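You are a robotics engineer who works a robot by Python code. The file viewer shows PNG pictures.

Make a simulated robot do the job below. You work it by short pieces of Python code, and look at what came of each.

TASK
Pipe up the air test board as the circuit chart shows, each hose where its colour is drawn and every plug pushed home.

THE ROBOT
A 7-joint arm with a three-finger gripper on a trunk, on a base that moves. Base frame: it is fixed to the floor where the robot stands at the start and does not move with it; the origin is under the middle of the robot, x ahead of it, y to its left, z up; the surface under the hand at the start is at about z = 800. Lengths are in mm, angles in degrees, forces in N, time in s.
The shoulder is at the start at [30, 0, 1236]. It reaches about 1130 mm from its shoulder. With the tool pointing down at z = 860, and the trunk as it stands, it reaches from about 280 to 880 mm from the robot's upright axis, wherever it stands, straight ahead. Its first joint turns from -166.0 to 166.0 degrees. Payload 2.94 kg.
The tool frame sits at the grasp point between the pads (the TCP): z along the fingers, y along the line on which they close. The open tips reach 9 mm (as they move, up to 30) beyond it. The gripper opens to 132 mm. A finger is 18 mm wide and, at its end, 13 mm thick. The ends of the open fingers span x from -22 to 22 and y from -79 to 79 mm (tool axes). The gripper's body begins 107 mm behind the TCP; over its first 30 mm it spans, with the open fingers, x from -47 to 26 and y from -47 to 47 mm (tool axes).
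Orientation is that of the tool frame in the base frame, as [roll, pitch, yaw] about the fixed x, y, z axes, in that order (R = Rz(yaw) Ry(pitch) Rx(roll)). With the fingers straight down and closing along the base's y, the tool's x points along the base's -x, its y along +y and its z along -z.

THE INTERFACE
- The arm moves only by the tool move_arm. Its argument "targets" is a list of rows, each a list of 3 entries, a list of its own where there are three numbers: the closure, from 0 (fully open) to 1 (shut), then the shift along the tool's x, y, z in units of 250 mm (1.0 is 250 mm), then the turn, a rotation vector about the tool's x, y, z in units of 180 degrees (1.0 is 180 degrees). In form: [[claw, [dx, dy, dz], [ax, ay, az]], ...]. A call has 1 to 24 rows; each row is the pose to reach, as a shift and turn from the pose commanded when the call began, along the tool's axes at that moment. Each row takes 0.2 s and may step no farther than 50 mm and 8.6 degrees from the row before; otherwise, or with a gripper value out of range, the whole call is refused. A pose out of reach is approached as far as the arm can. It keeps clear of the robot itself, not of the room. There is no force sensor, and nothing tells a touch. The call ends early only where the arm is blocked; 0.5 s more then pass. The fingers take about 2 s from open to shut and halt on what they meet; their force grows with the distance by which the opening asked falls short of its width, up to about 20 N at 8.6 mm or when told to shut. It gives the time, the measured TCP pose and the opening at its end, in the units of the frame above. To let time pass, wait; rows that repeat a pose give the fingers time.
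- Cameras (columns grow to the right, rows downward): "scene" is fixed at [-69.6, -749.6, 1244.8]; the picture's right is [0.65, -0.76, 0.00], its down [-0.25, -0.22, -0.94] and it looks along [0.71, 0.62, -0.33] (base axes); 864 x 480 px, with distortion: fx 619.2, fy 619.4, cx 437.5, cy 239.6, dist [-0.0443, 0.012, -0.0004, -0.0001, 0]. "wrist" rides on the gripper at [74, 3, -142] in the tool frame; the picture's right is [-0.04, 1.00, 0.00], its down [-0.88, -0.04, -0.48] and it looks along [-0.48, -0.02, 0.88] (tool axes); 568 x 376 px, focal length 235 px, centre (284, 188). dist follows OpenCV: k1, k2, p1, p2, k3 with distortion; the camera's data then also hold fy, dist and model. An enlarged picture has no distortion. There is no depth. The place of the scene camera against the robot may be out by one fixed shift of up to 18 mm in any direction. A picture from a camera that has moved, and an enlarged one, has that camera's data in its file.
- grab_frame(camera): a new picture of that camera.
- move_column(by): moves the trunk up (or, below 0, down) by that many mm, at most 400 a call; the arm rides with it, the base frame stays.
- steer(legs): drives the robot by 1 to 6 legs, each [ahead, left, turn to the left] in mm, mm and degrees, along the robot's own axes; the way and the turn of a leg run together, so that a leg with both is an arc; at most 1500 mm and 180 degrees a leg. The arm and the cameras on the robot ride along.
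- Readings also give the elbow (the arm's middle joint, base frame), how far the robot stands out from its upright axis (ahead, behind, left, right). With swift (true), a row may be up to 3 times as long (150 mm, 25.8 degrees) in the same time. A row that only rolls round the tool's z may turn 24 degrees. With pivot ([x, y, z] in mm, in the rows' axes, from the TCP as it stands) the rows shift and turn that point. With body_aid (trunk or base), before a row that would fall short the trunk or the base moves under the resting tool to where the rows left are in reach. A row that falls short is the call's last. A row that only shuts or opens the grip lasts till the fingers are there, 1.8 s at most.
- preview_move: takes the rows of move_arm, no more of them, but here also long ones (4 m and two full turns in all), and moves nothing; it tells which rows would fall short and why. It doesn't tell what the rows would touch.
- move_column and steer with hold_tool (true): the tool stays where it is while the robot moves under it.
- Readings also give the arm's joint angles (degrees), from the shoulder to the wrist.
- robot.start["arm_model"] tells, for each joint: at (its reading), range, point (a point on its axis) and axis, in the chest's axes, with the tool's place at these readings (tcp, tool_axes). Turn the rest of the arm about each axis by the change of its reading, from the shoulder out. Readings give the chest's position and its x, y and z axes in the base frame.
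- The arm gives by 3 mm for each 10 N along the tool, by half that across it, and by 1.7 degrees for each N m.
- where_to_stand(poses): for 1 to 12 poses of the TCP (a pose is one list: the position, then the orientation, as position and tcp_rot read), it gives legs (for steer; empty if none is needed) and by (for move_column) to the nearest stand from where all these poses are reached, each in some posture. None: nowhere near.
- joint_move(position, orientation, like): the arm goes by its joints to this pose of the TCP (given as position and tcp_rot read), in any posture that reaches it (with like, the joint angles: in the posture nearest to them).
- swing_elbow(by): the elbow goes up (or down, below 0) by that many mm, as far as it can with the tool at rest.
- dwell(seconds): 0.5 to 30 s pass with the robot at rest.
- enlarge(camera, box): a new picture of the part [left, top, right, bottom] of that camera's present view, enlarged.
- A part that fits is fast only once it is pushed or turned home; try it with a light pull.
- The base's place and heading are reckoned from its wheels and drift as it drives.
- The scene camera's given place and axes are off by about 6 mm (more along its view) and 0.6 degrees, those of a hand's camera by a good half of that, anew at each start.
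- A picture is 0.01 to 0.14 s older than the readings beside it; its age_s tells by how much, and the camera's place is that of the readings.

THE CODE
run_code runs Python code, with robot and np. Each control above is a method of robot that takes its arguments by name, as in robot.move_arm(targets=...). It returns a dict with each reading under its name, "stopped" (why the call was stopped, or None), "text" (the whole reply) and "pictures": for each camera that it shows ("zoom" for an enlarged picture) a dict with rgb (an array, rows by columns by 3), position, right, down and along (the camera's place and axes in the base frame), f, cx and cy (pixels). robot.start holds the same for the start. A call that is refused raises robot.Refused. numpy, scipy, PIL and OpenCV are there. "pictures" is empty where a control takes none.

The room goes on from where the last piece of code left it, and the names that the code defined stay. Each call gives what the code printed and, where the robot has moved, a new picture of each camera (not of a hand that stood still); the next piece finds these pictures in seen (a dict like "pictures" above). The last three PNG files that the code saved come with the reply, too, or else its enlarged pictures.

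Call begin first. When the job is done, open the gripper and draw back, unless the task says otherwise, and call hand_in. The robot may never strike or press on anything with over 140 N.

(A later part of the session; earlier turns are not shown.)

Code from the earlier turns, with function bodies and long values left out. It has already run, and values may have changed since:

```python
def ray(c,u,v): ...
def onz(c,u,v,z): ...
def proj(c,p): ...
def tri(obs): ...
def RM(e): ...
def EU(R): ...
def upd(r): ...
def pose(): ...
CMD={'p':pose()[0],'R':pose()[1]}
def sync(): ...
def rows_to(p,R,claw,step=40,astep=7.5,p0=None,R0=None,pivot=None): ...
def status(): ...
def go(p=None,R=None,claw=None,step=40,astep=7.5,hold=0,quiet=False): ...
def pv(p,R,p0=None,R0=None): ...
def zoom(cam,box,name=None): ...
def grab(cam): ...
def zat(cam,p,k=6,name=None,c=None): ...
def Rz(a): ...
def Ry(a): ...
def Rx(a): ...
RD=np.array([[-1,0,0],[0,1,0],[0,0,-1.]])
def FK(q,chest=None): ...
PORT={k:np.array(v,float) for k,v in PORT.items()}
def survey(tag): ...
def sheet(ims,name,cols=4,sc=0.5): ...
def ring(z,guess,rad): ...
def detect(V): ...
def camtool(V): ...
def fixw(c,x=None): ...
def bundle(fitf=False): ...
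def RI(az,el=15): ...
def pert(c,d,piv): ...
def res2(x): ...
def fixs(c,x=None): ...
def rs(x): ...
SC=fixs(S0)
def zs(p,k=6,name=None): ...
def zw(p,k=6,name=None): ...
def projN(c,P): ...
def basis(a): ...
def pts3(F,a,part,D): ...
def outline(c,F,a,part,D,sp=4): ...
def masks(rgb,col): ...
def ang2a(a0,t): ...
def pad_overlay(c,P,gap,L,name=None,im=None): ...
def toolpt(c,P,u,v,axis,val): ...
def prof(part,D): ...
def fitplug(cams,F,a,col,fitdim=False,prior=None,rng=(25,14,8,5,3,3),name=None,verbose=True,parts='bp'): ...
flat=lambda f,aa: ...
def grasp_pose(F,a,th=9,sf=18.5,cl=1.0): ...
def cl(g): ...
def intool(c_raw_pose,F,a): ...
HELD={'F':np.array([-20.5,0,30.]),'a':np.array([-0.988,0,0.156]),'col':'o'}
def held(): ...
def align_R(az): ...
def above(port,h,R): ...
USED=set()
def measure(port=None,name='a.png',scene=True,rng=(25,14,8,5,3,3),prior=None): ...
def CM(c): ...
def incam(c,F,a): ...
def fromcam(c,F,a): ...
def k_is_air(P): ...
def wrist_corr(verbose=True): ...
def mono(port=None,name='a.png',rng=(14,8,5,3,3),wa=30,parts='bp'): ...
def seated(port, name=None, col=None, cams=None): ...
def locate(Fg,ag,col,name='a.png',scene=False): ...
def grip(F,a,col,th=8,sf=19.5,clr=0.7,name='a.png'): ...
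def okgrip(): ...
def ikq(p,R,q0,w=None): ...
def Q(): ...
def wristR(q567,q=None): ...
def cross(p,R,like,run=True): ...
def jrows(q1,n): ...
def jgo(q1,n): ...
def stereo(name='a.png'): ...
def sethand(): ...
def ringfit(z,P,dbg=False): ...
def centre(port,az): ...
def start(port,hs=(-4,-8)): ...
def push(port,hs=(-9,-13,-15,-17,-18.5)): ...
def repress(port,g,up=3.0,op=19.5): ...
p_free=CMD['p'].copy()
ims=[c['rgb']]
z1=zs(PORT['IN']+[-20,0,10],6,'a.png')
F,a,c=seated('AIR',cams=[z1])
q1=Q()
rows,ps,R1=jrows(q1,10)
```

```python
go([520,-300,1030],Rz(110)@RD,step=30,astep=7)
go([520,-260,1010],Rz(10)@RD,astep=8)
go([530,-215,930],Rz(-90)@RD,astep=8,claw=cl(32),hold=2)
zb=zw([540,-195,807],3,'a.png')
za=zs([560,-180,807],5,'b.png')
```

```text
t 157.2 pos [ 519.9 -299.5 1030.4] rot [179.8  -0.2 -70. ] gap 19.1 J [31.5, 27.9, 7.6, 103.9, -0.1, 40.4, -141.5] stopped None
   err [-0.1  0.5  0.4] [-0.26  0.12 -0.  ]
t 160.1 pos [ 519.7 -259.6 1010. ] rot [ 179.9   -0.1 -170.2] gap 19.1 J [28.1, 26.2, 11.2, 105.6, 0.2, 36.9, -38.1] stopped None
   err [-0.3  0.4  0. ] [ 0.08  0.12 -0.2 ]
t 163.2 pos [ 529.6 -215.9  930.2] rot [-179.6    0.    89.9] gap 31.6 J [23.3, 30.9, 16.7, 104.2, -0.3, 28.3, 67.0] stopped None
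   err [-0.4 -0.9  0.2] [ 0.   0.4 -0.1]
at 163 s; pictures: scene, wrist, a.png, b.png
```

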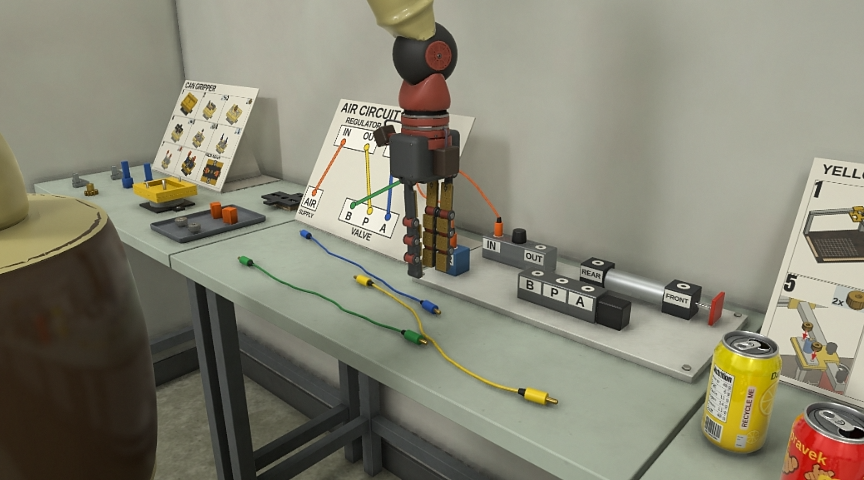

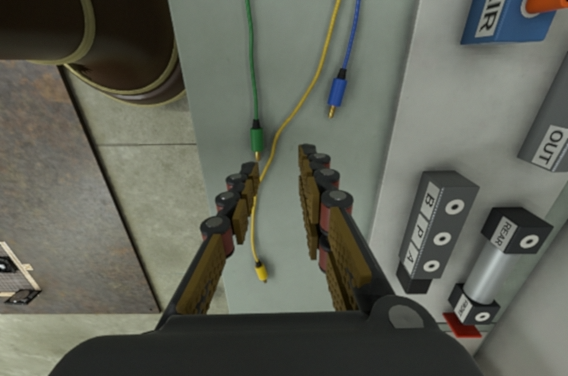

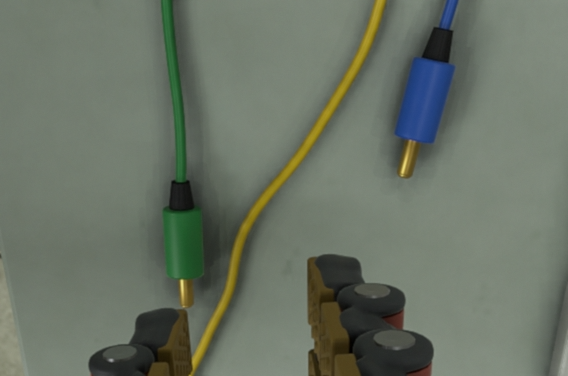

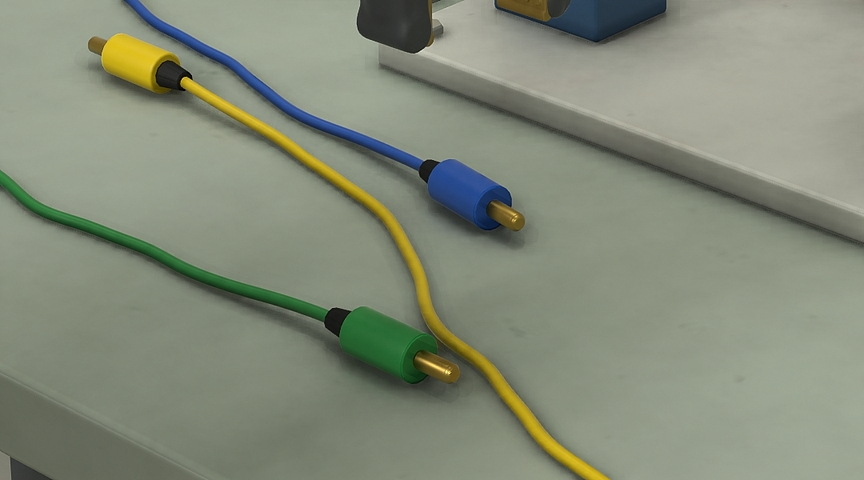

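```python
def init2(c,f,b):
    Fg=onz(c,*f,806.8);Bg=onz(c,*b,806.8);return Fg,(Fg-Bg)/np.linalg.norm(Fg-Bg)
Fb1,ab1=init2(zb,(415,138),(434,61))
F,a,c=locate(*init2(zb,(185,274),(183,210)),'g',name=None)
gp,gR=grasp_pose(F,a,th=8,sf=19.5,cl=0.7)
go(gp+[0,0,22],gR,claw=cl(23),step=20,astep=4,hold=2)
F,a,c=locate(F,a,'g')
zw(F,3,'b.png')
```

```text
plug F [ 500.27 -227.73  806.82] a [-0.04, -0.999, 0.0] tip [ 499.72 -241.22  806.82] rms 0.37 [(0, 'b', 83), (0, 'p', 49)] 
t 165.4 pos [ 501.5 -204.5  853.5] rot [179.9   7.7  87.7] gap 22.8 J [19.8, 33.2, 25.9, 103.9, -27.4, 16.0, 98.7] stopped None
   err [ 0.28 -0.32 -0.52] [ 0.3  -0.11  0.02]
plug F [ 500.26 -229.36  806.9 ] a [-0.042, -0.999, 0.0] tip [ 499.7  -242.85  806.9 ] rms 0.40 [(0, 'b', 103), (0, 'p', 49)]
at 165 s; pictures: scene, wrist, a.png, b.png
```

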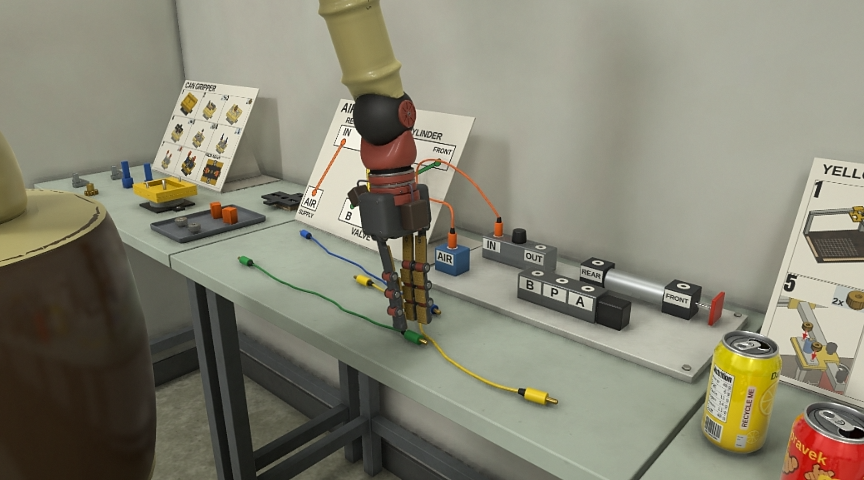

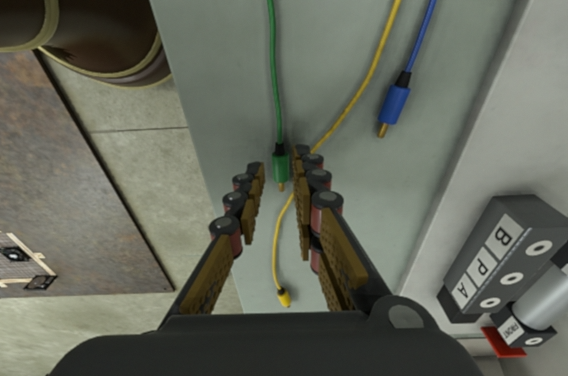

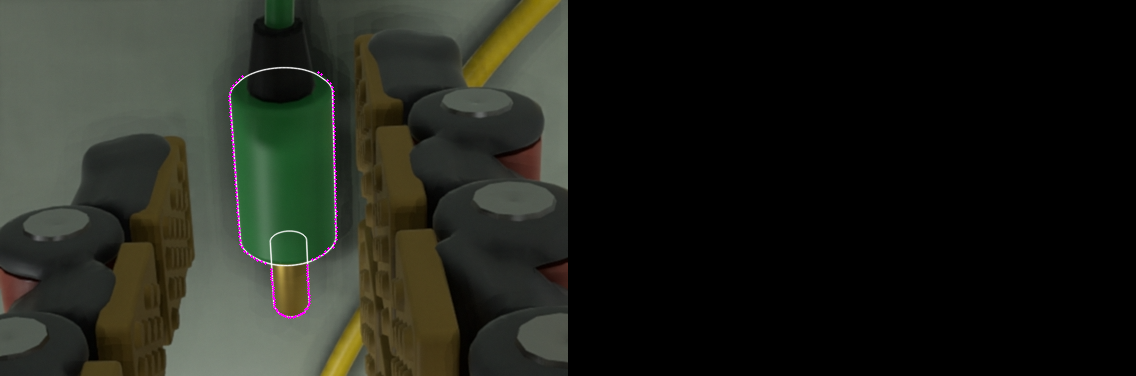

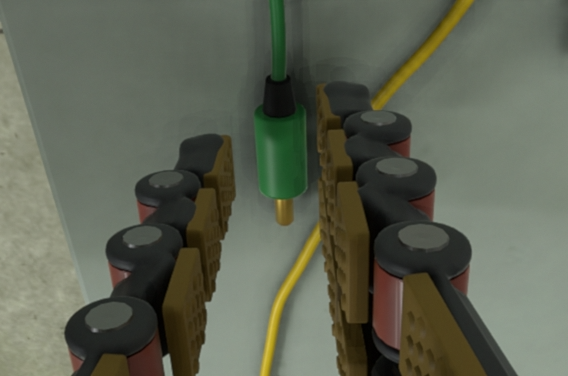

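```python
grip(F,a,'g',th=8,sf=19.5,clr=1.0);okgrip()
go(CMD['p']+[0,0,25],step=8);okgrip()
zs(F+[0,0,15],6,'b.png')
```

```text
t 166.5 pos [ 501.1 -206.7  832.1] rot [179.9   7.7  87.6] gap 22.8 J [19.9, 35.1, 27.6, 101.7, -29.8, 14.8, 101.2] stopped None
   err [-0.14 -0.89 -0.22] [ 0.3  -0.11  0.  ]
t 169.0 pos [ 500.6 -206.6  831.9] rot [-180.     8.4   87.8] gap 14.8 J [19.6, 34.7, 28.4, 101.3, -31.6, 15.1, 103.1] stopped None
   err [-0.64 -0.79 -0.42] [-0.4   0.02  0.19]
plug F [ 501.15 -229.46  806.8 ] a [-0.043, -0.999, 0.0] tip [ 500.57 -242.94  806.8 ] rms 0.56 [(0, 'b', 94), (0, 'p', 50)] 
cam (array([ -3.68,   4.19, 199.77]), array([0.03, 0.8 , 0.6 ])) tool [-18.91   1.42  28.16] [-0.99 -0.    0.15]
t 170.3 pos [ 499.5 -205.5  857.7] rot [-179.9    8.4   87.8] gap 14.8 J [19.6, 32.4, 26.7, 103.5, -28.5, 16.7, 99.9] stopped None
   err [-1.74  0.31  0.38] [-0.4   0.11  0.18]
at 170 s; pictures: scene, wrist, a.png, b.png
```

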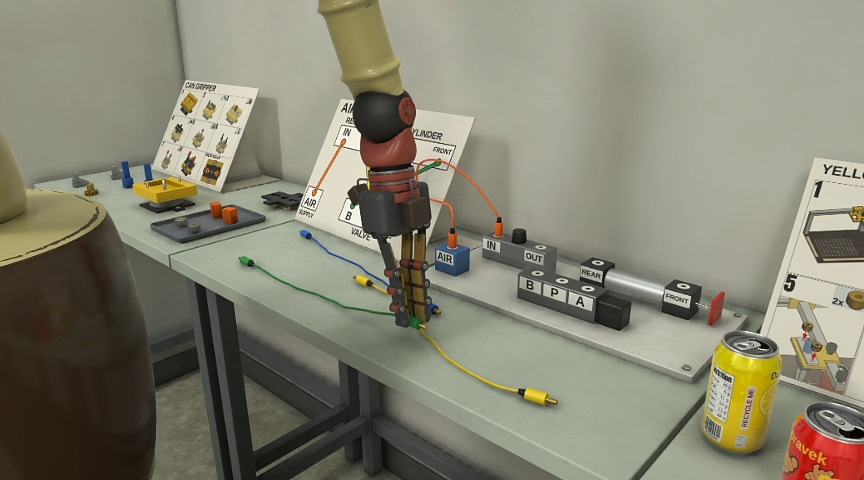

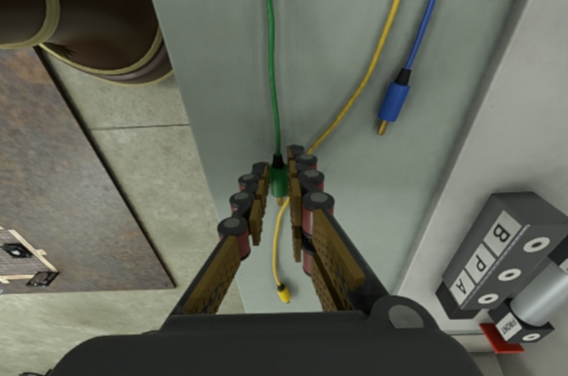

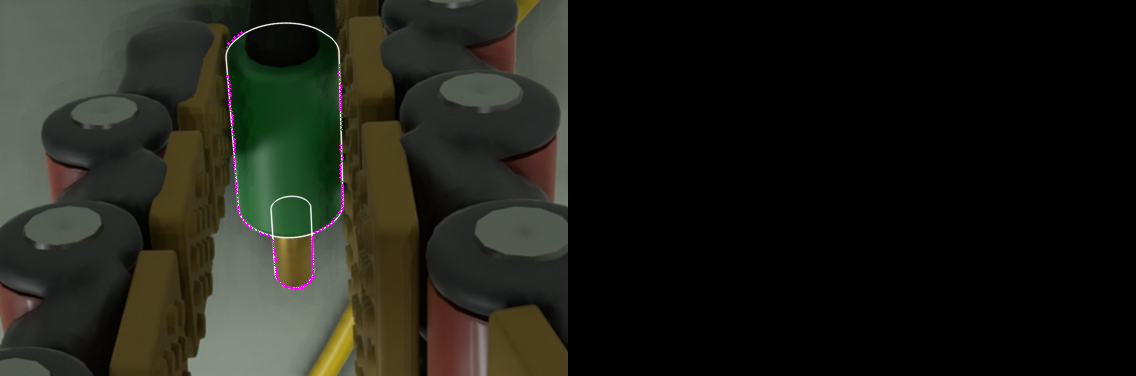

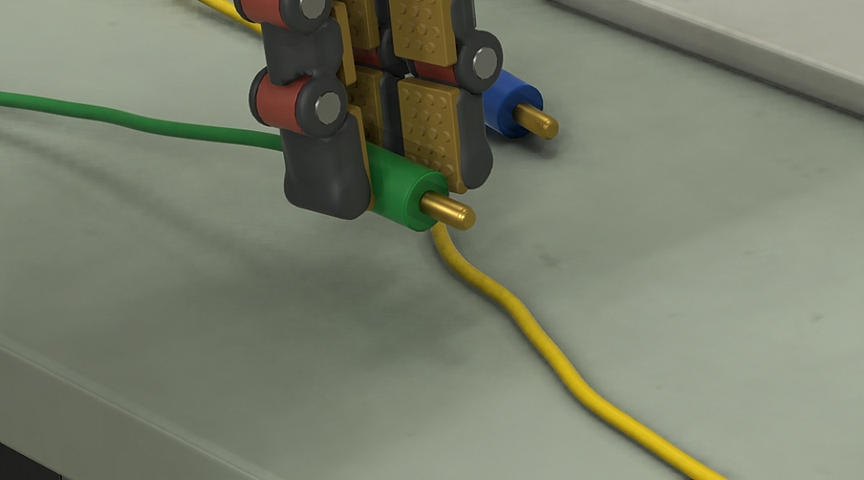

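```python
go([520,-210,960],RI(80,85),step=20,astep=4);okgrip()
go([530,-180,1080],RI(50,55),step=20,astep=4);okgrip()
s1=grab('scene')['rgb']
go([540,-170,1200],RI(35,35),step=15,astep=4,hold=3);okgrip()
sheet([s1],'a.png',1,1)
```

```text
t 172.0 pos [ 521.1 -210.6  960.8] rot [-179.8   -4.9   80.1] gap 14.8 J [25.7, 27.9, 16.7, 105.3, 9.0, 31.6, 66.4] stopped None
   err [ 1.1 -0.6  0.8] [-0.06  0.21  0.12]
t 174.7 pos [ 530.6 -181.4 1079.2] rot [179.8 -34.9  50.1] gap 14.8 J [36.9, 16.3, 17.8, 110.7, 52.4, 46.4, 51.8] stopped None
   err [ 0.6 -1.4 -0.8] [-0.18 -0.06 -0.01]
t 178.2 pos [ 539.9 -168.6 1199.8] rot [179.7 -55.   35.5] gap 14.8 J [42.1, 4.9, 18.7, 117.3, 74.7, 56.0, 47.5] stopped None
   err [-0.1  1.4 -0.2] [-0.14 -0.1   0.25]
at 178 s; pictures: scene, wrist, a.png
```

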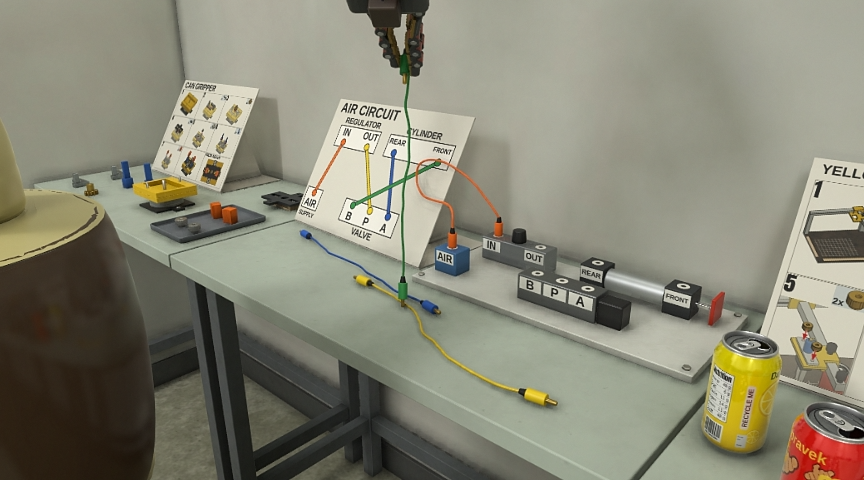

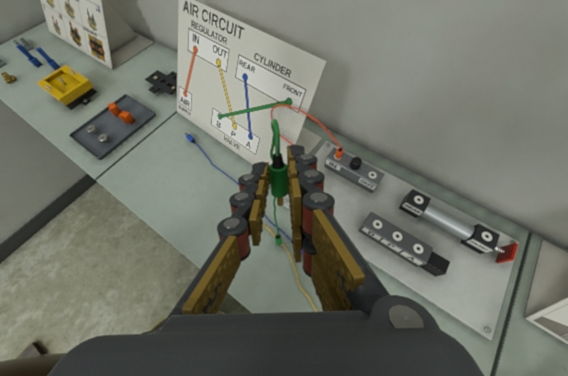

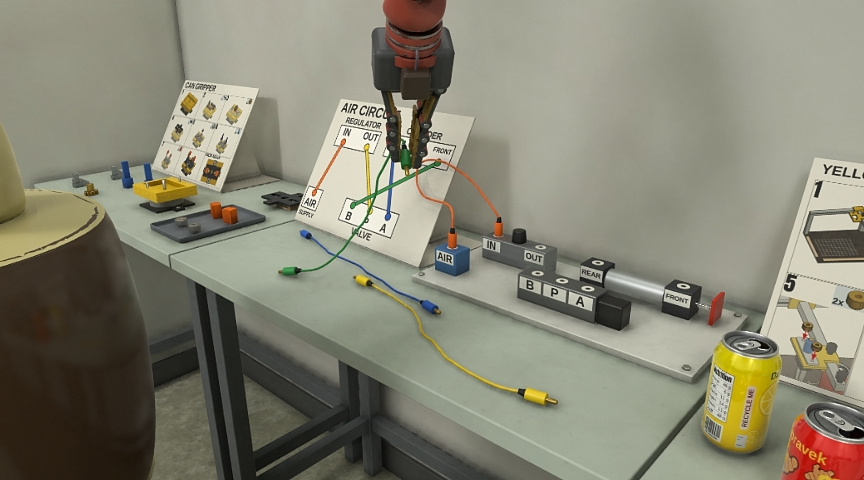

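```python
w=fixw(seen['wrist']);T,e=tri([(SC,403,290),(w,278,239)]);print(T,e,T-CMD['p'])
go([520,-440,1200],RI(25,35),step=15,astep=4,hold=4);okgrip()
upd(robot.dwell(seconds=2))
s1=grab('scene')['rgb'];sheet([s1],'a.png',1,1)
```

```text
[ 580.44 -118.83  825.67] [array([-0.  , -0.01]), array([-0.05,  0.01])] [  40.44   51.17 -374.33]
t 182.9 pos [ 520.6 -439.6 1199.7] rot [179.8 -54.8  24.9] gap 14.8 J [61.4, 24.0, 13.7, 93.0, 63.9, 65.4, 56.0] stopped None
   err [ 0.6  0.4 -0.3] [-0.19  0.13 -0.26]
at 185 s; pictures: scene, wrist, a.png
```

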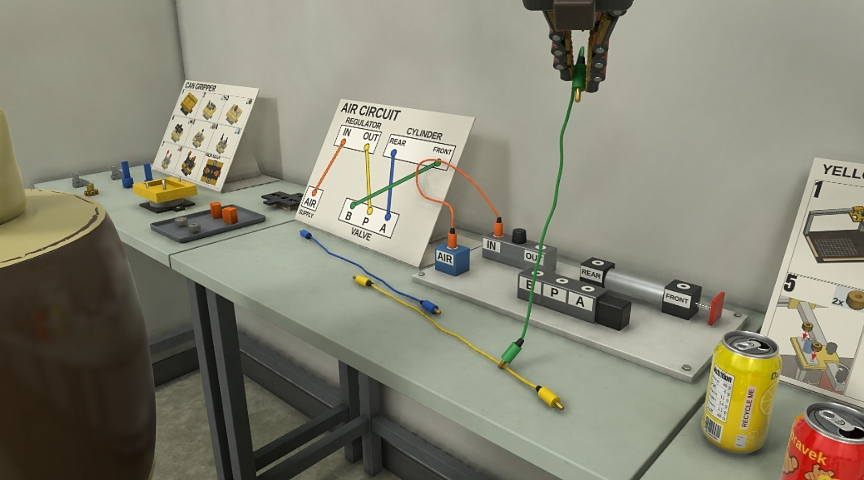

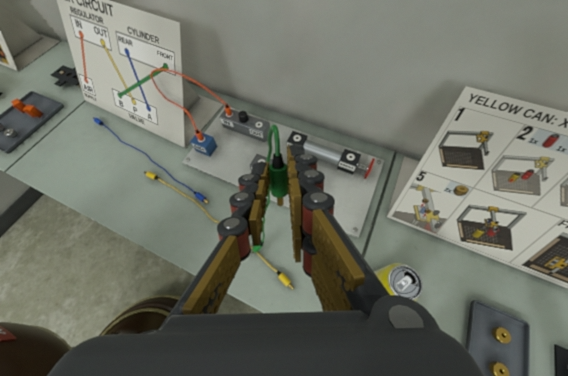

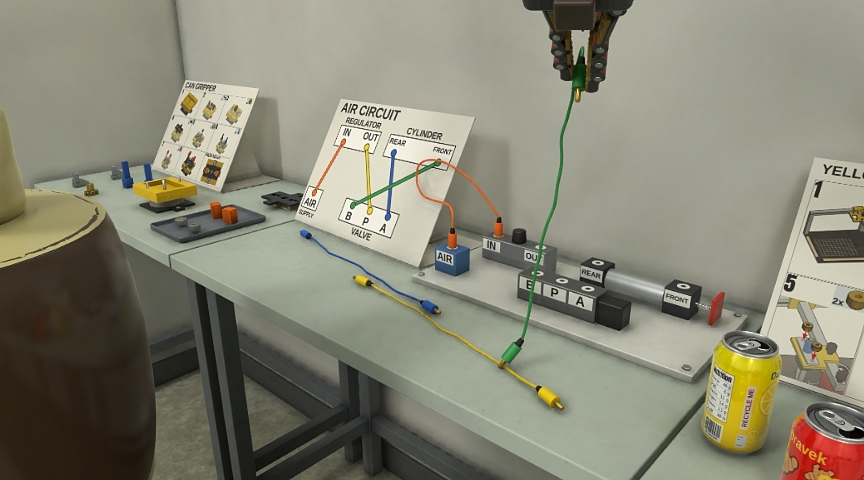

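```python
go([520,-440,1230],step=8,hold=2);okgrip()
go([535,-445,1230],RI(20,35),step=8,astep=3,hold=2);okgrip()
upd(robot.dwell(seconds=3))
s1=zs([570,-400,850],3)['rgb']
go([535,-445,1200],step=8,hold=2);okgrip()
s2=zs([570,-400,850],3)['rgb']
go([580,-480,1150],RI(12,30),step=10,astep=3,hold=2);okgrip()
s3=zs([570,-400,850],3)['rgb']
sheet([s1,s2,s3],'a.png',2,1)
```

```text
t 186.3 pos [ 520.  -438.6 1229.7] rot [179.8 -54.8  24.9] gap 14.8 J [61.4, 22.4, 12.4, 92.6, 62.6, 66.9, 59.2] stopped None
   err [ 0.   1.4 -0.3] [-0.19  0.13 -0.26]
t 187.3 pos [ 533.8 -444.4 1228.4] rot [179.6 -54.9  20.5] gap 14.8 J [60.2, 21.5, 12.9, 93.6, 65.7, 62.4, 60.7] stopped None
   err [-1.2  0.6 -1.6] [-0.25  0.01  0.17]
t 191.8 pos [ 534.9 -444.5 1200.1] rot [179.6 -54.9  20.5] gap 14.8 J [60.2, 22.8, 14.5, 93.9, 67.3, 61.1, 57.3] stopped None
   err [-0.1  0.5  0.1] [-0.25  0.01  0.17]
t 194.2 pos [ 580.5 -479.  1150.2] rot [179.8 -59.7  12.2] gap 14.8 J [58.6, 28.9, 17.4, 90.0, 80.4, 55.8, 51.5] stopped None
   err [0.5 1.  0.2] [-0.16  0.27  0.03]
at 194 s; pictures: scene, wrist, a.png
```

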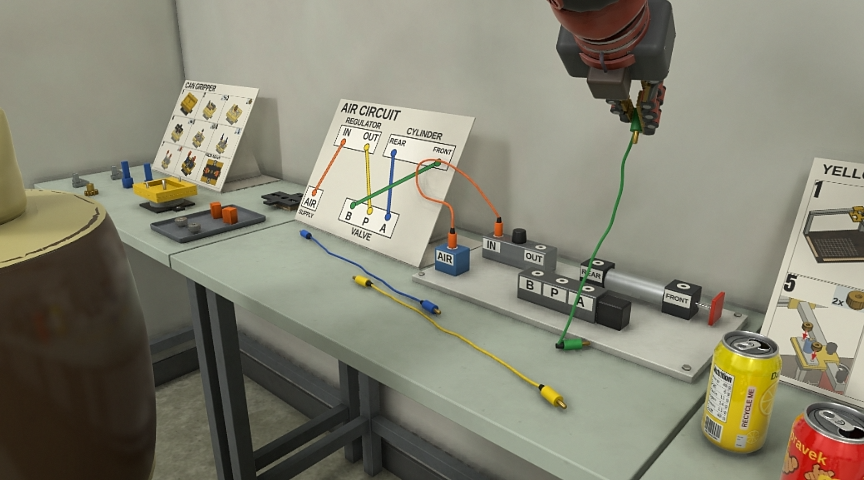

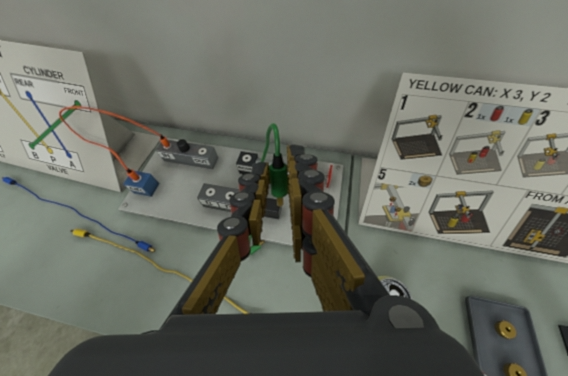

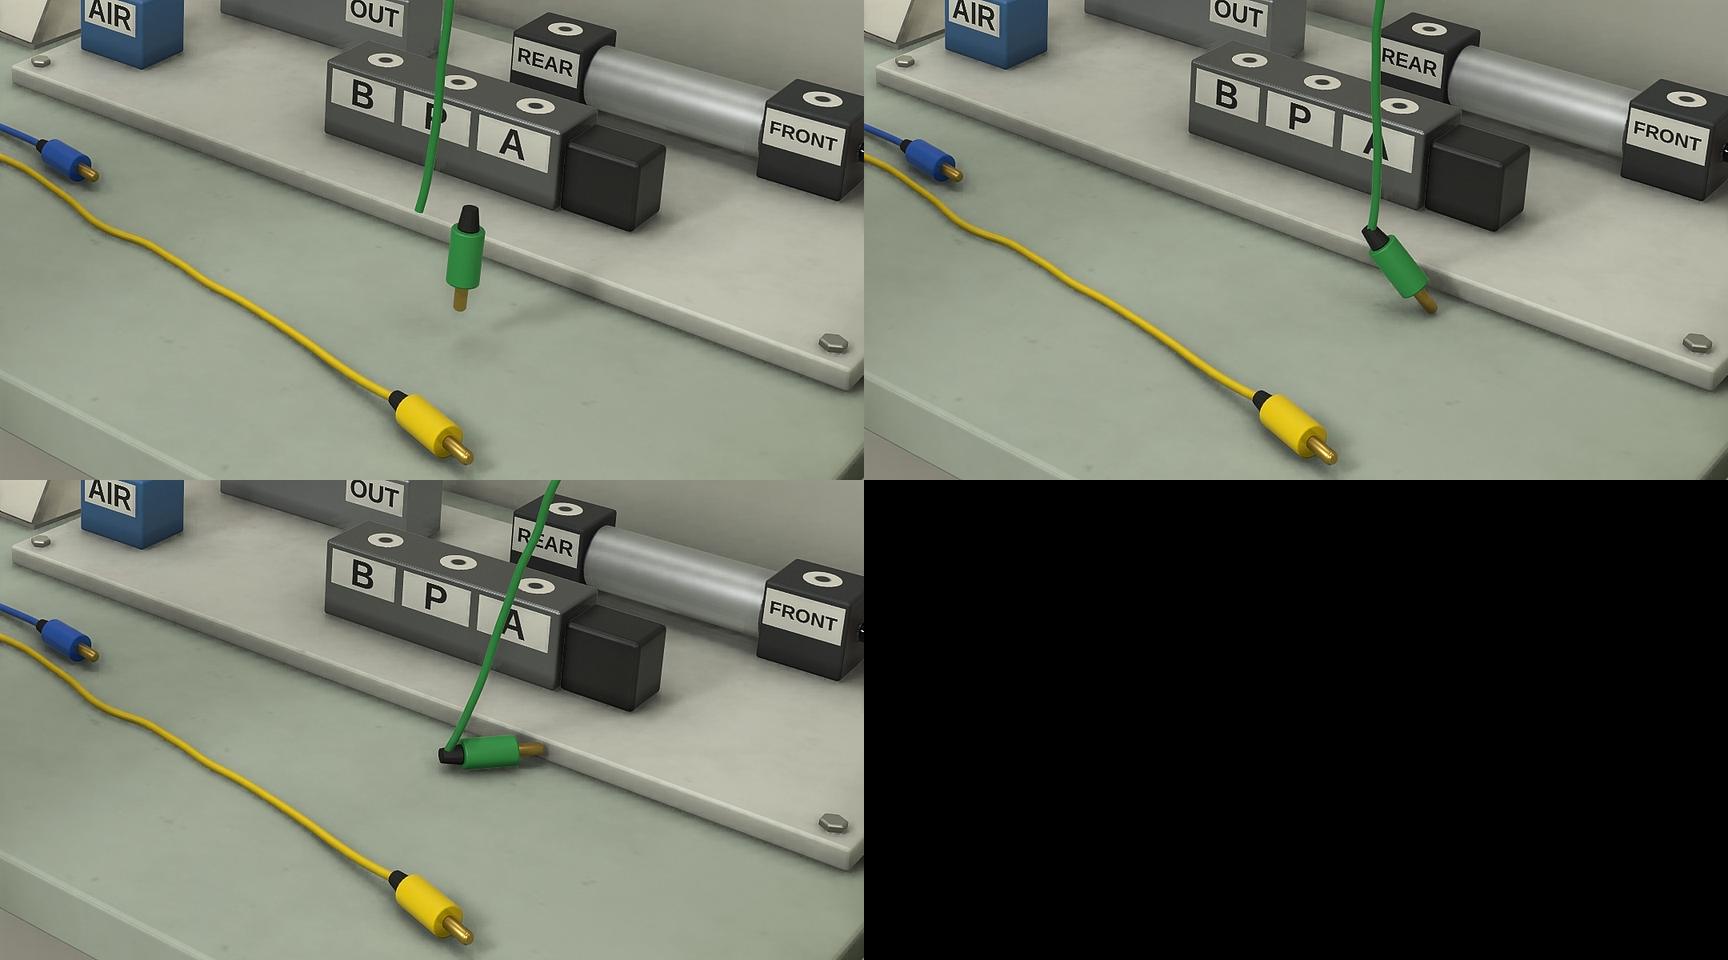

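```python
z=zs([570,-400,850],3)
print('touch',onz(z,1434-864,312,800),'board edge',onz(z,700,334,800),onz(z,845,391,800),'y1 tip',onz(z,468,457,807))
go([530,-450,1205],RI(15,35),step=10,astep=3);okgrip()
go([530,-450,1228],step=6,hold=1);okgrip()
go([480,-545,1228],RI(5,35),step=5,astep=2,hold=1);okgrip()
upd(robot.dwell(seconds=4))
for i in range(4):
    w=fixw(grab('wrist'));s=grab('scene');upd(robot.dwell(seconds=.5))
zs([540,-530,870],2.5,'a.png')
```

```text
touch [ 631.74 -441.29  800.  ] board edge [ 652.11 -494.86  800.  ] [ 647.79 -561.11  800.  ] y1 tip [ 491.47 -467.34  807.  ]
t 196.4 pos [ 529.4 -449.8 1205.5] rot [180.  -55.1  15.3] gap 14.8 J [60.6, 20.5, 15.3, 95.9, 69.9, 57.9, 58.4] stopped None
   err [-0.6  0.2  0.5] [ 0.03 -0.1   0.3 ]
t 197.6 pos [ 528.7 -449.4 1227.1] rot [-179.9  -55.    15.1] gap 14.8 J [60.6, 19.3, 14.2, 95.7, 68.4, 58.8, 61.2] stopped None
   err [-1.3  0.6 -0.9] [0.06 0.01 0.18]
t 202.4 pos [ 480.5 -545.  1228.7] rot [-179.9  -54.9    4.8] gap 14.8 J [67.8, 22.6, 13.4, 91.2, 68.4, 57.3, 64.6] stopped None
   err [0.5 0.  0.7] [ 0.05  0.1  -0.12]
at 209 s; pictures: scene, wrist, a.png
```

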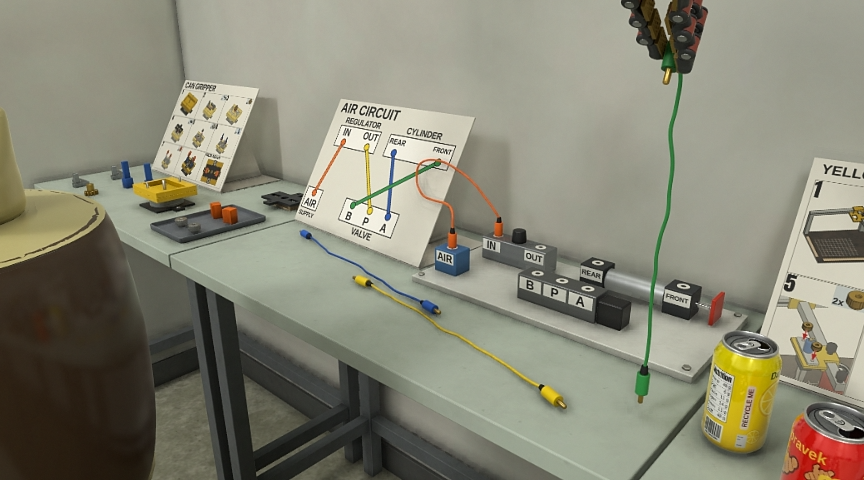

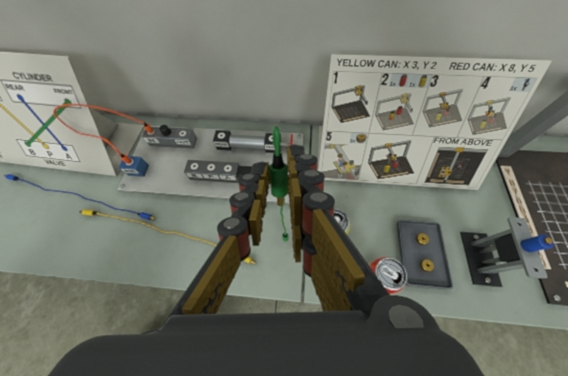

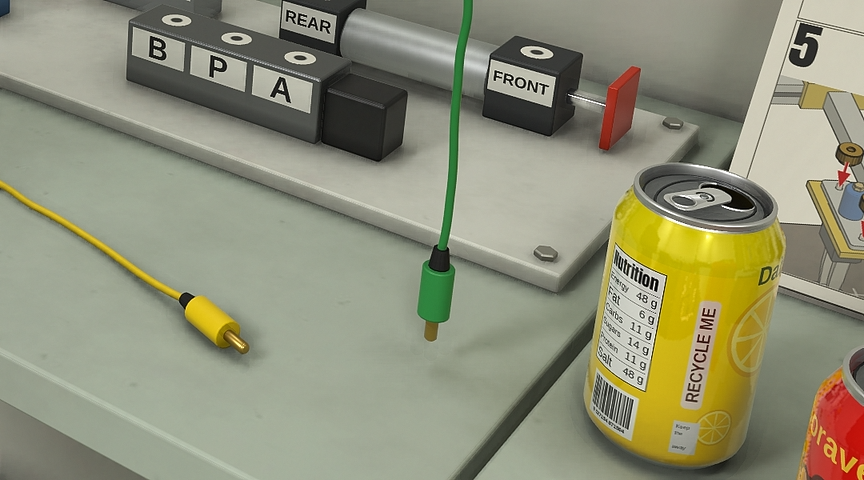

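```python
w=fixw(seen['wrist']);T,e=tri([(SC,642,384),(w,285.5,237)]);print(T,e,T-CMD['p'])
tip=onz(SC,640.5,402,T[2]-27);print(tip)
dz=800-tip[2]
p=CMD['p']+np.array([528-tip[0],-535-tip[1],0])
go(p,step=2.5,hold=2);upd(robot.dwell(seconds=2))
go(p+[6,0,dz-1],step=3,hold=1)
s1=zs([560,-520,850],3)['rgb']
go(CMD['p']+[35,3,-8],step=5)
s2=zs([560,-520,850],3)['rgb']
go(CMD['p']+[60,15,-50],RI(0,30),step=8,astep=2,hold=2);okgrip()
s3=zs([560,-520,850],3)['rgb']
sheet([s1,s2,s3],'a.png',2,1)
```

```text
[ 548.42 -534.49  837.45] [array([-0.16, -0.02]), array([ 0.06, -0.01])] [  68.42   10.51 -390.55]
[ 552.5  -534.25  810.45]
t 211.5 pos [ 455.  -545.  1229.3] rot [-179.9  -54.9    4.8] gap 14.8 J [70.1, 21.4, 13.9, 92.6, 67.8, 58.8, 63.1] stopped None
   err [-0.5   0.75  1.3 ] [ 0.05  0.1  -0.12]
t 215.0 pos [ 461.4 -545.  1216.6] rot [-179.9  -54.9    4.8] gap 14.8 J [69.5, 22.3, 14.4, 92.2, 68.6, 58.0, 62.1] stopped None
   err [-0.1   0.75  0.05] [ 0.05  0.1  -0.12]
t 217.1 pos [ 495.9 -541.8 1208.9] rot [-179.9  -54.8    5. ] gap 14.8 J [66.2, 23.8, 14.5, 90.6, 70.1, 55.6, 63.1] stopped None
   err [-0.6   0.95  0.35] [0.04 0.2  0.08]
t 219.7 pos [ 556.6 -526.9 1158.3] rot [179.9 -59.9   0.2] gap 14.8 J [61.0, 26.0, 19.8, 91.4, 87.7, 49.3, 51.2] stopped None
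   err [ 0.1   0.85 -0.25] [-0.05  0.1   0.11]
at 220 s; pictures: scene, wrist, a.png
```

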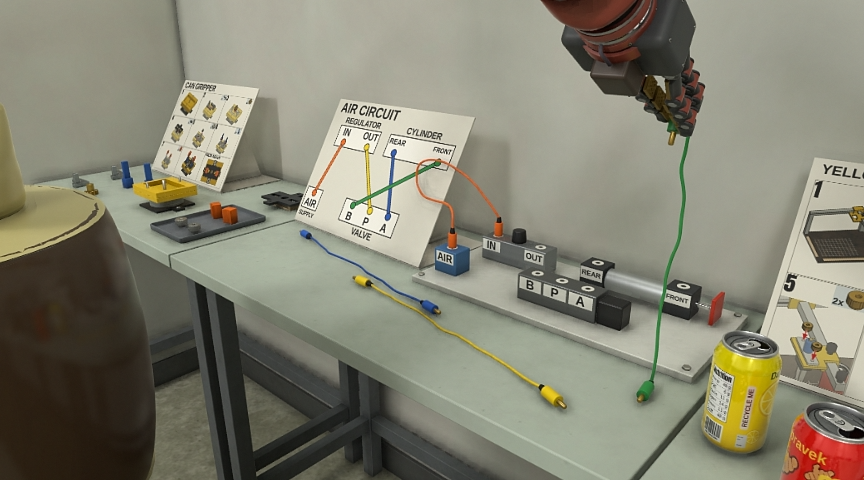

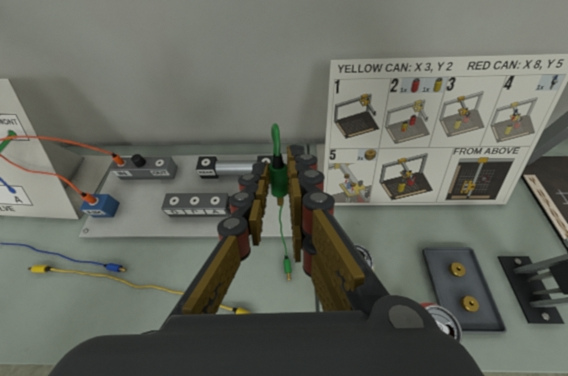

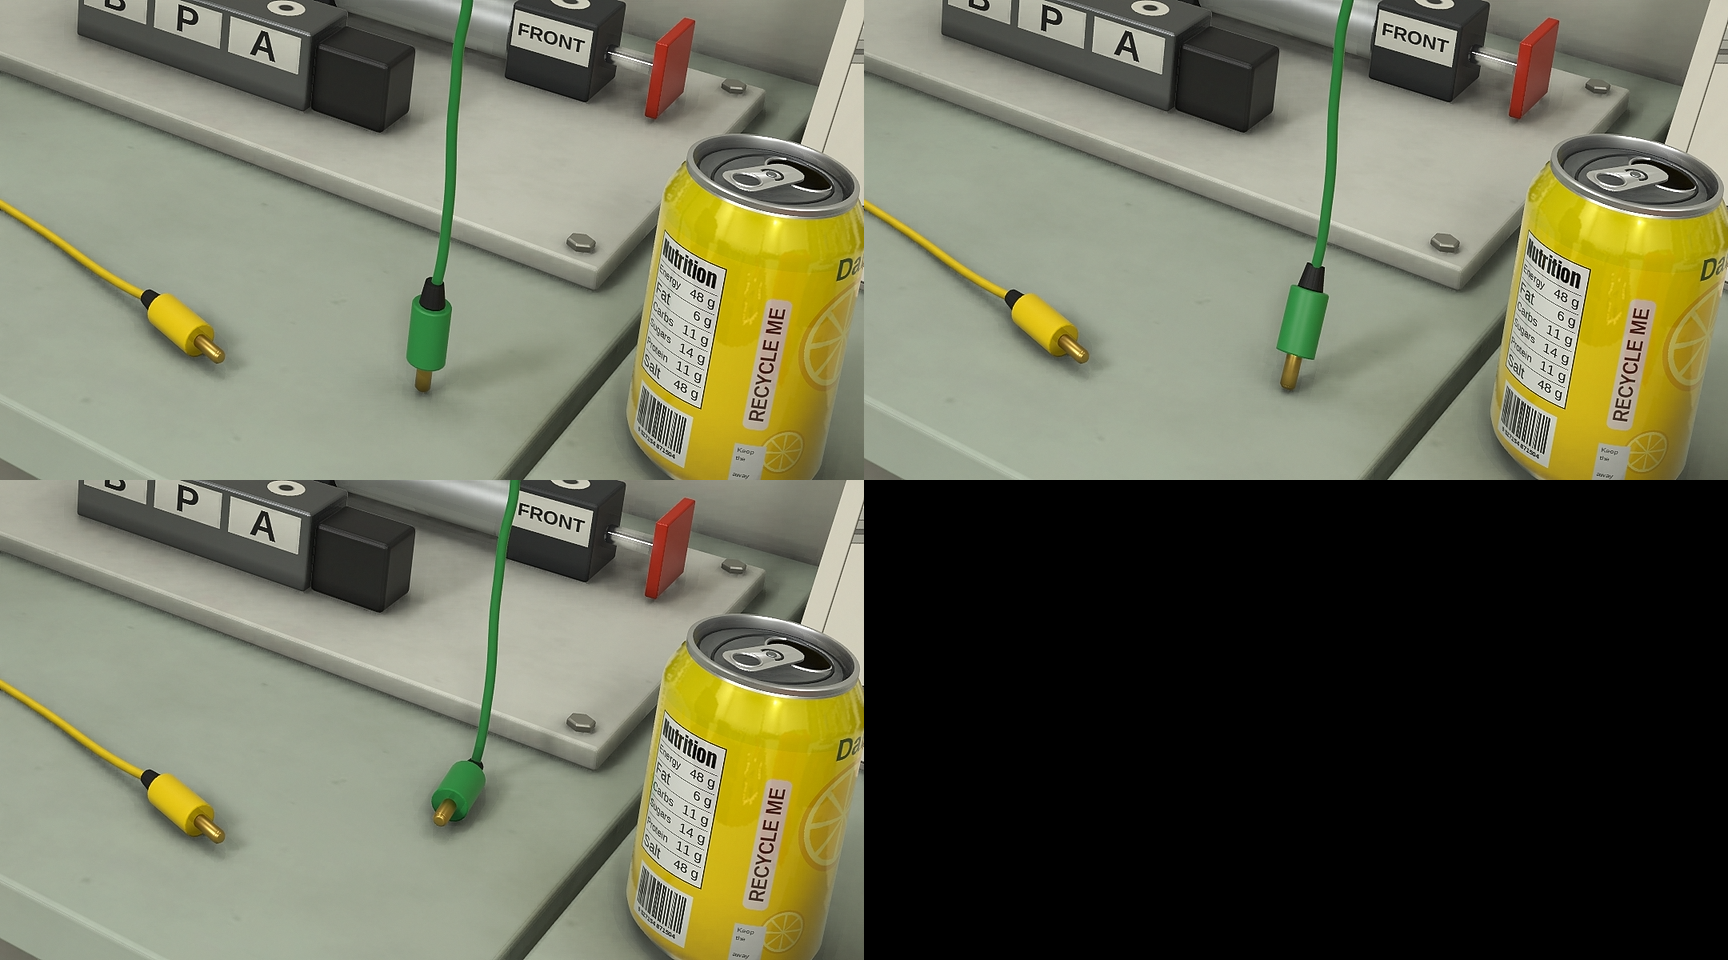

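```python
sethand()
go([600,-440,1100],RI(0,30),step=12,astep=3);okgrip()
go([690,-420,1020],RI(0,32),step=12,astep=3,hold=2);okgrip()
new=stereo()
```

```text
t 222.2 pos [ 599.6 -440.4 1099.9] rot [179.9 -59.9   0.2] gap 14.8 J [52.6, 23.3, 27.3, 96.1, 103.5, 45.1, 37.8] stopped None
   err [-0.4 -0.4 -0.1] [-0.05  0.1   0.11]
t 225.1 pos [ 689.2 -420.2 1020. ] rot [179.6 -58.    0.2] gap 14.8 J [44.2, 34.1, 28.7, 85.5, 112.4, 39.6, 34.5] stopped None
   err [-0.8 -0.2  0. ] [-0.21 -0.   -0.14]
corr [-0.22 -0.11  0.04 -0.03 -0.02  0.01] ['OUT', 'B', 'P', 'REAR', 'FRONT'] res 0.016201563618535857
plug F [ 702.55 -418.81  987.5 ] a [-0.419, -0.002, -0.908] tip [ 696.9  -418.84  975.24] rms 0.57 [(0, 'b', 63), (0, 'p', 51), (1, 'b', 8), (1, 'p', 49)] 
was (array([ -3.68,   4.19, 199.77]), array([0.03, 0.8 , 0.6 ])) 
stereo (array([ -3.62,   4.2 , 199.74]), array([0.04, 0.81, 0.58]))
at 225 s; pictures: scene, wrist, a.png
```

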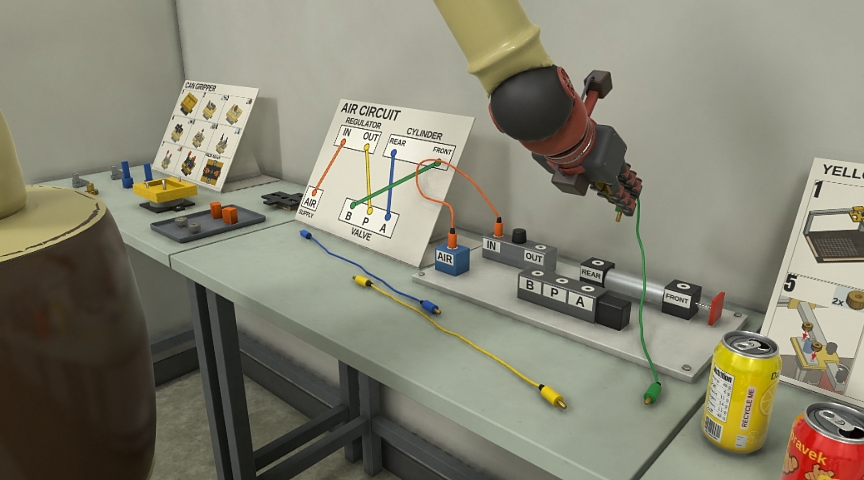

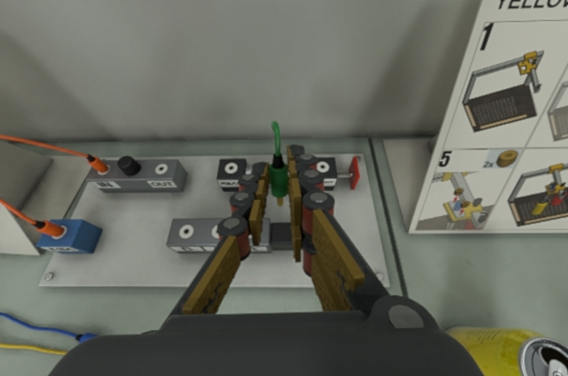

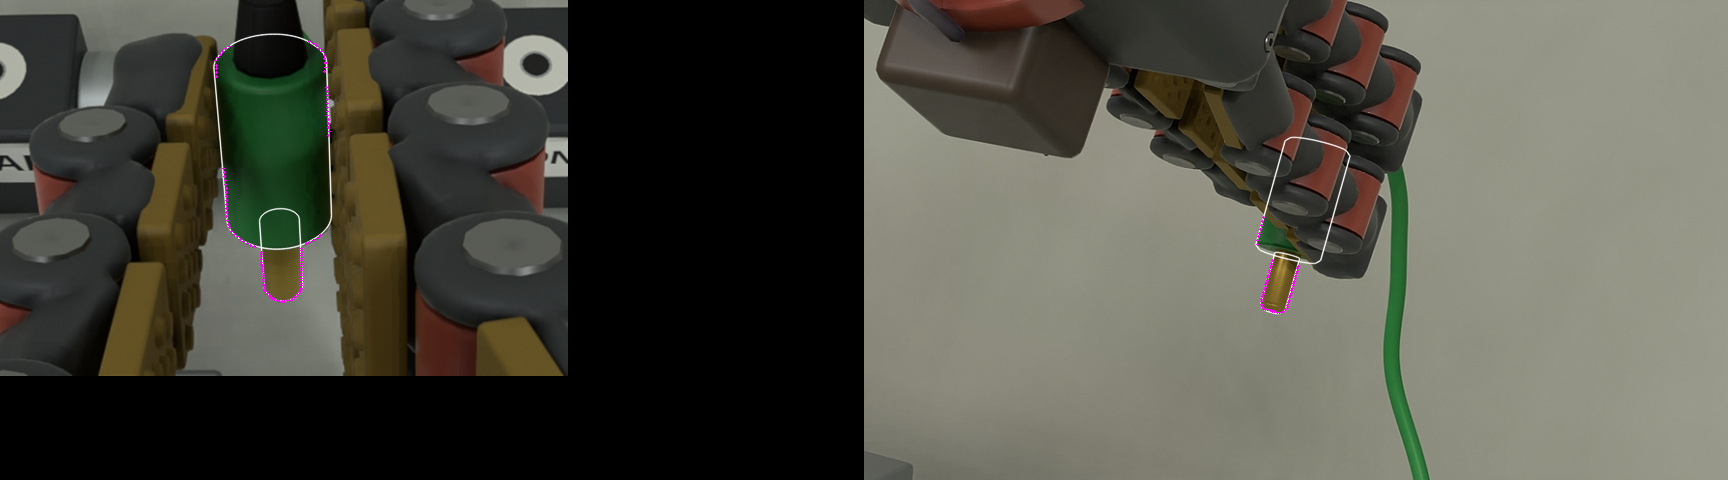

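```python
HELD['cam']=new;sethand()
R=align_R(-5)
go([760,-340,975],RI(-5,15),step=12,astep=3,hold=1);okgrip()
s1=zs([760,-440,900],2.2)['rgb'];w1=grab('wrist')['rgb']
go([785,-420,940],R,step=10,astep=3,hold=2);okgrip()
s2=zs([760,-440,900],2.2)['rgb']
sheet([s1,s2,w1],'a.png',2,1)
```

```text
t 228.3 pos [ 760.3 -339.   975.7] rot [179.8 -74.9  -4.9] gap 14.8 J [33.9, 39.6, 39.7, 78.7, 146.1, 56.2, 12.3] stopped None
   err [0.3 1.  0.7] [-0.04  0.1  -0.09]
t 230.9 pos [ 784.8 -418.7  940.7] rot [-179.4  -82.5   -5.3] gap 14.8 J [39.1, 54.4, 35.5, 63.9, 140.7, 61.8, 16.2] stopped None
   err [-0.2  1.3  0.7] [0.13 0.26 0.3 ]
at 231 s; pictures: scene, wrist, a.png
```

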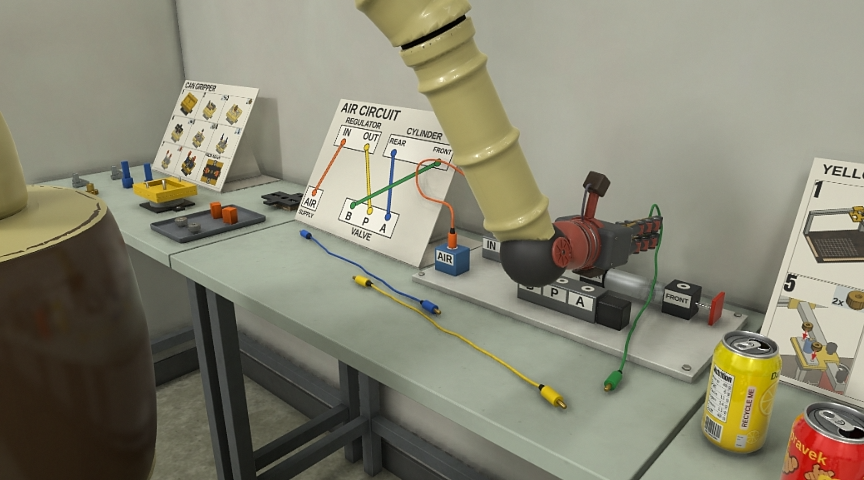

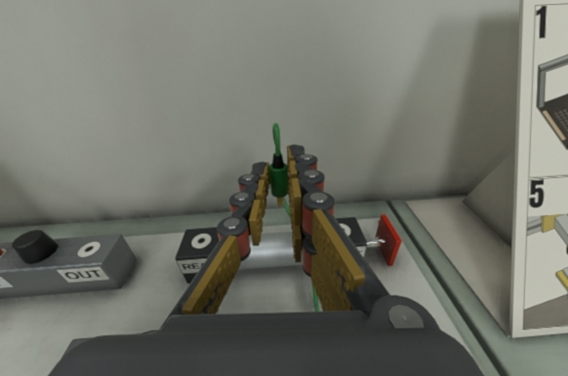

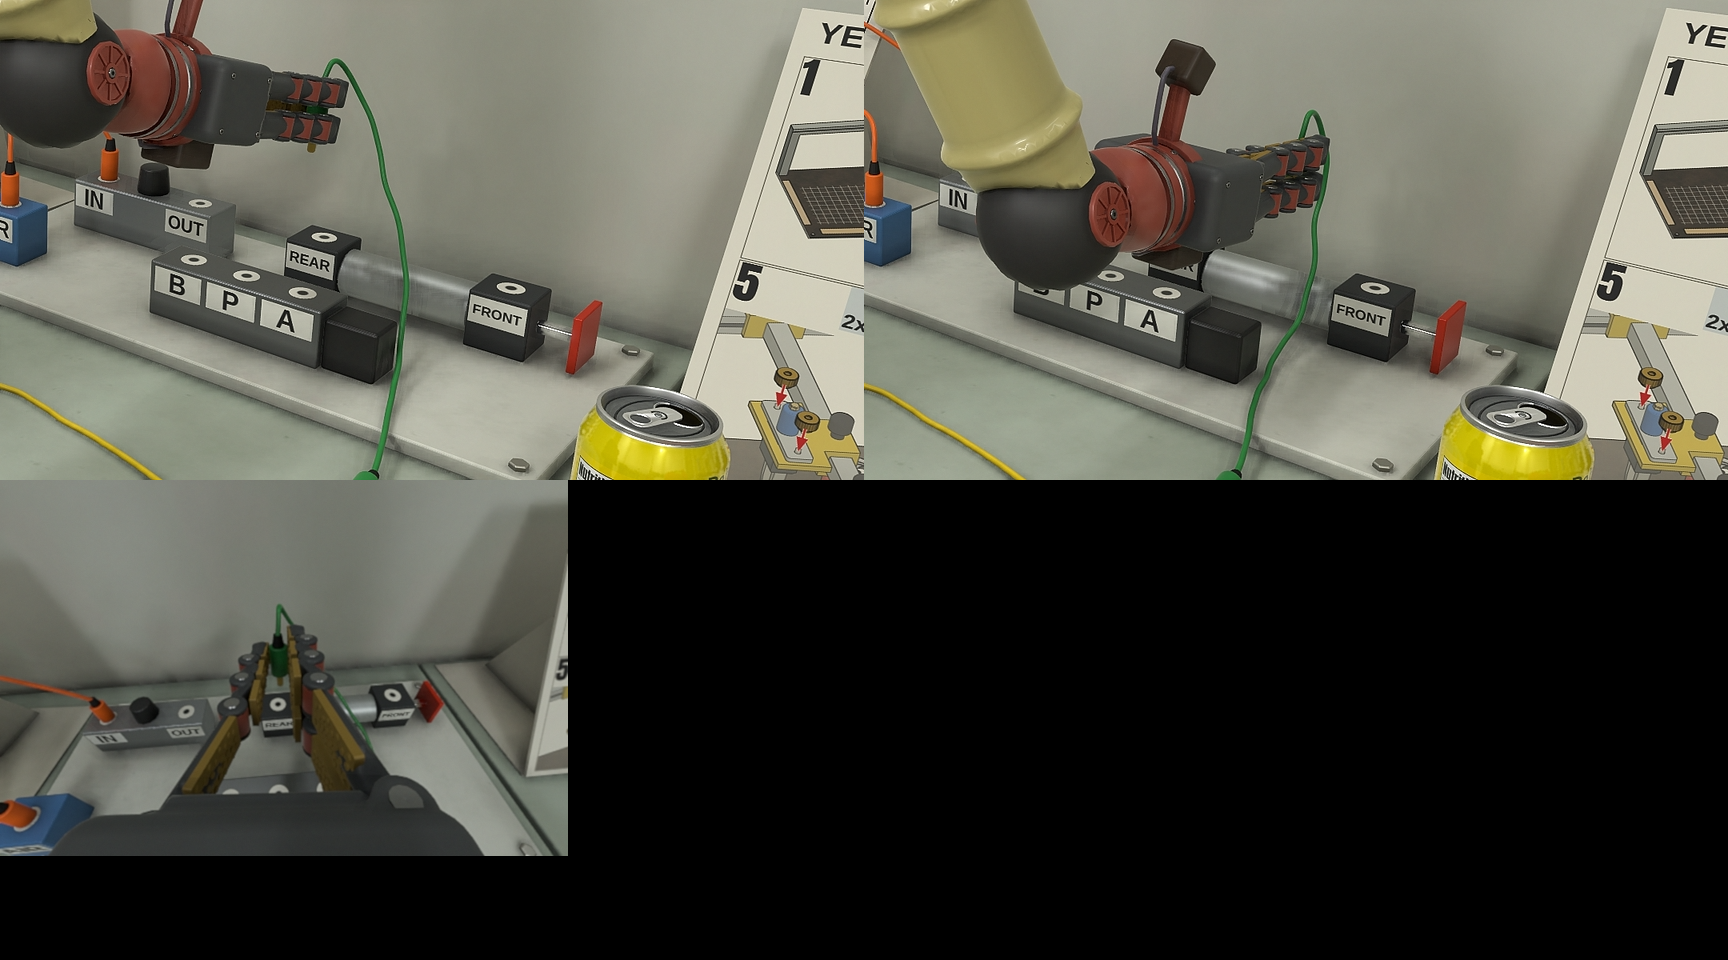

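```python
R=align_R(-5)
p=above('FRONT',0,R)
go(p+[5,-32,60],R,step=10,astep=3,hold=1);okgrip()
s1=zs([790,-500,880],4)['rgb']
go(p+[5,-32,16],R,step=6,hold=2);okgrip()
s2=zs([790,-500,880],4)['rgb'];w2=zw(PORT['FRONT']+[0,-20,10],3)['rgb']
sheet([s1,s2,w2],'a.png',2,1)
```

```text
t 233.4 pos [ 796.3 -511.   954.2] rot [-179.7  -82.5   -5.1] gap 14.8 J [44.3, 62.5, 27.8, 54.1, 131.1, 56.8, 26.1] stopped None
   err [-1.    2.59  0.88] [0.1  0.27 0.2 ]
t 235.6 pos [ 797.4 -513.6  908.6] rot [-179.6  -82.6   -5.4] gap 14.8 J [44.4, 68.3, 27.0, 50.0, 131.5, 57.4, 25.4] stopped None
   err [ 0.1  -0.01 -0.72] [ 0.1   0.16 -0.  ]
at 236 s; pictures: scene, wrist, a.png
```

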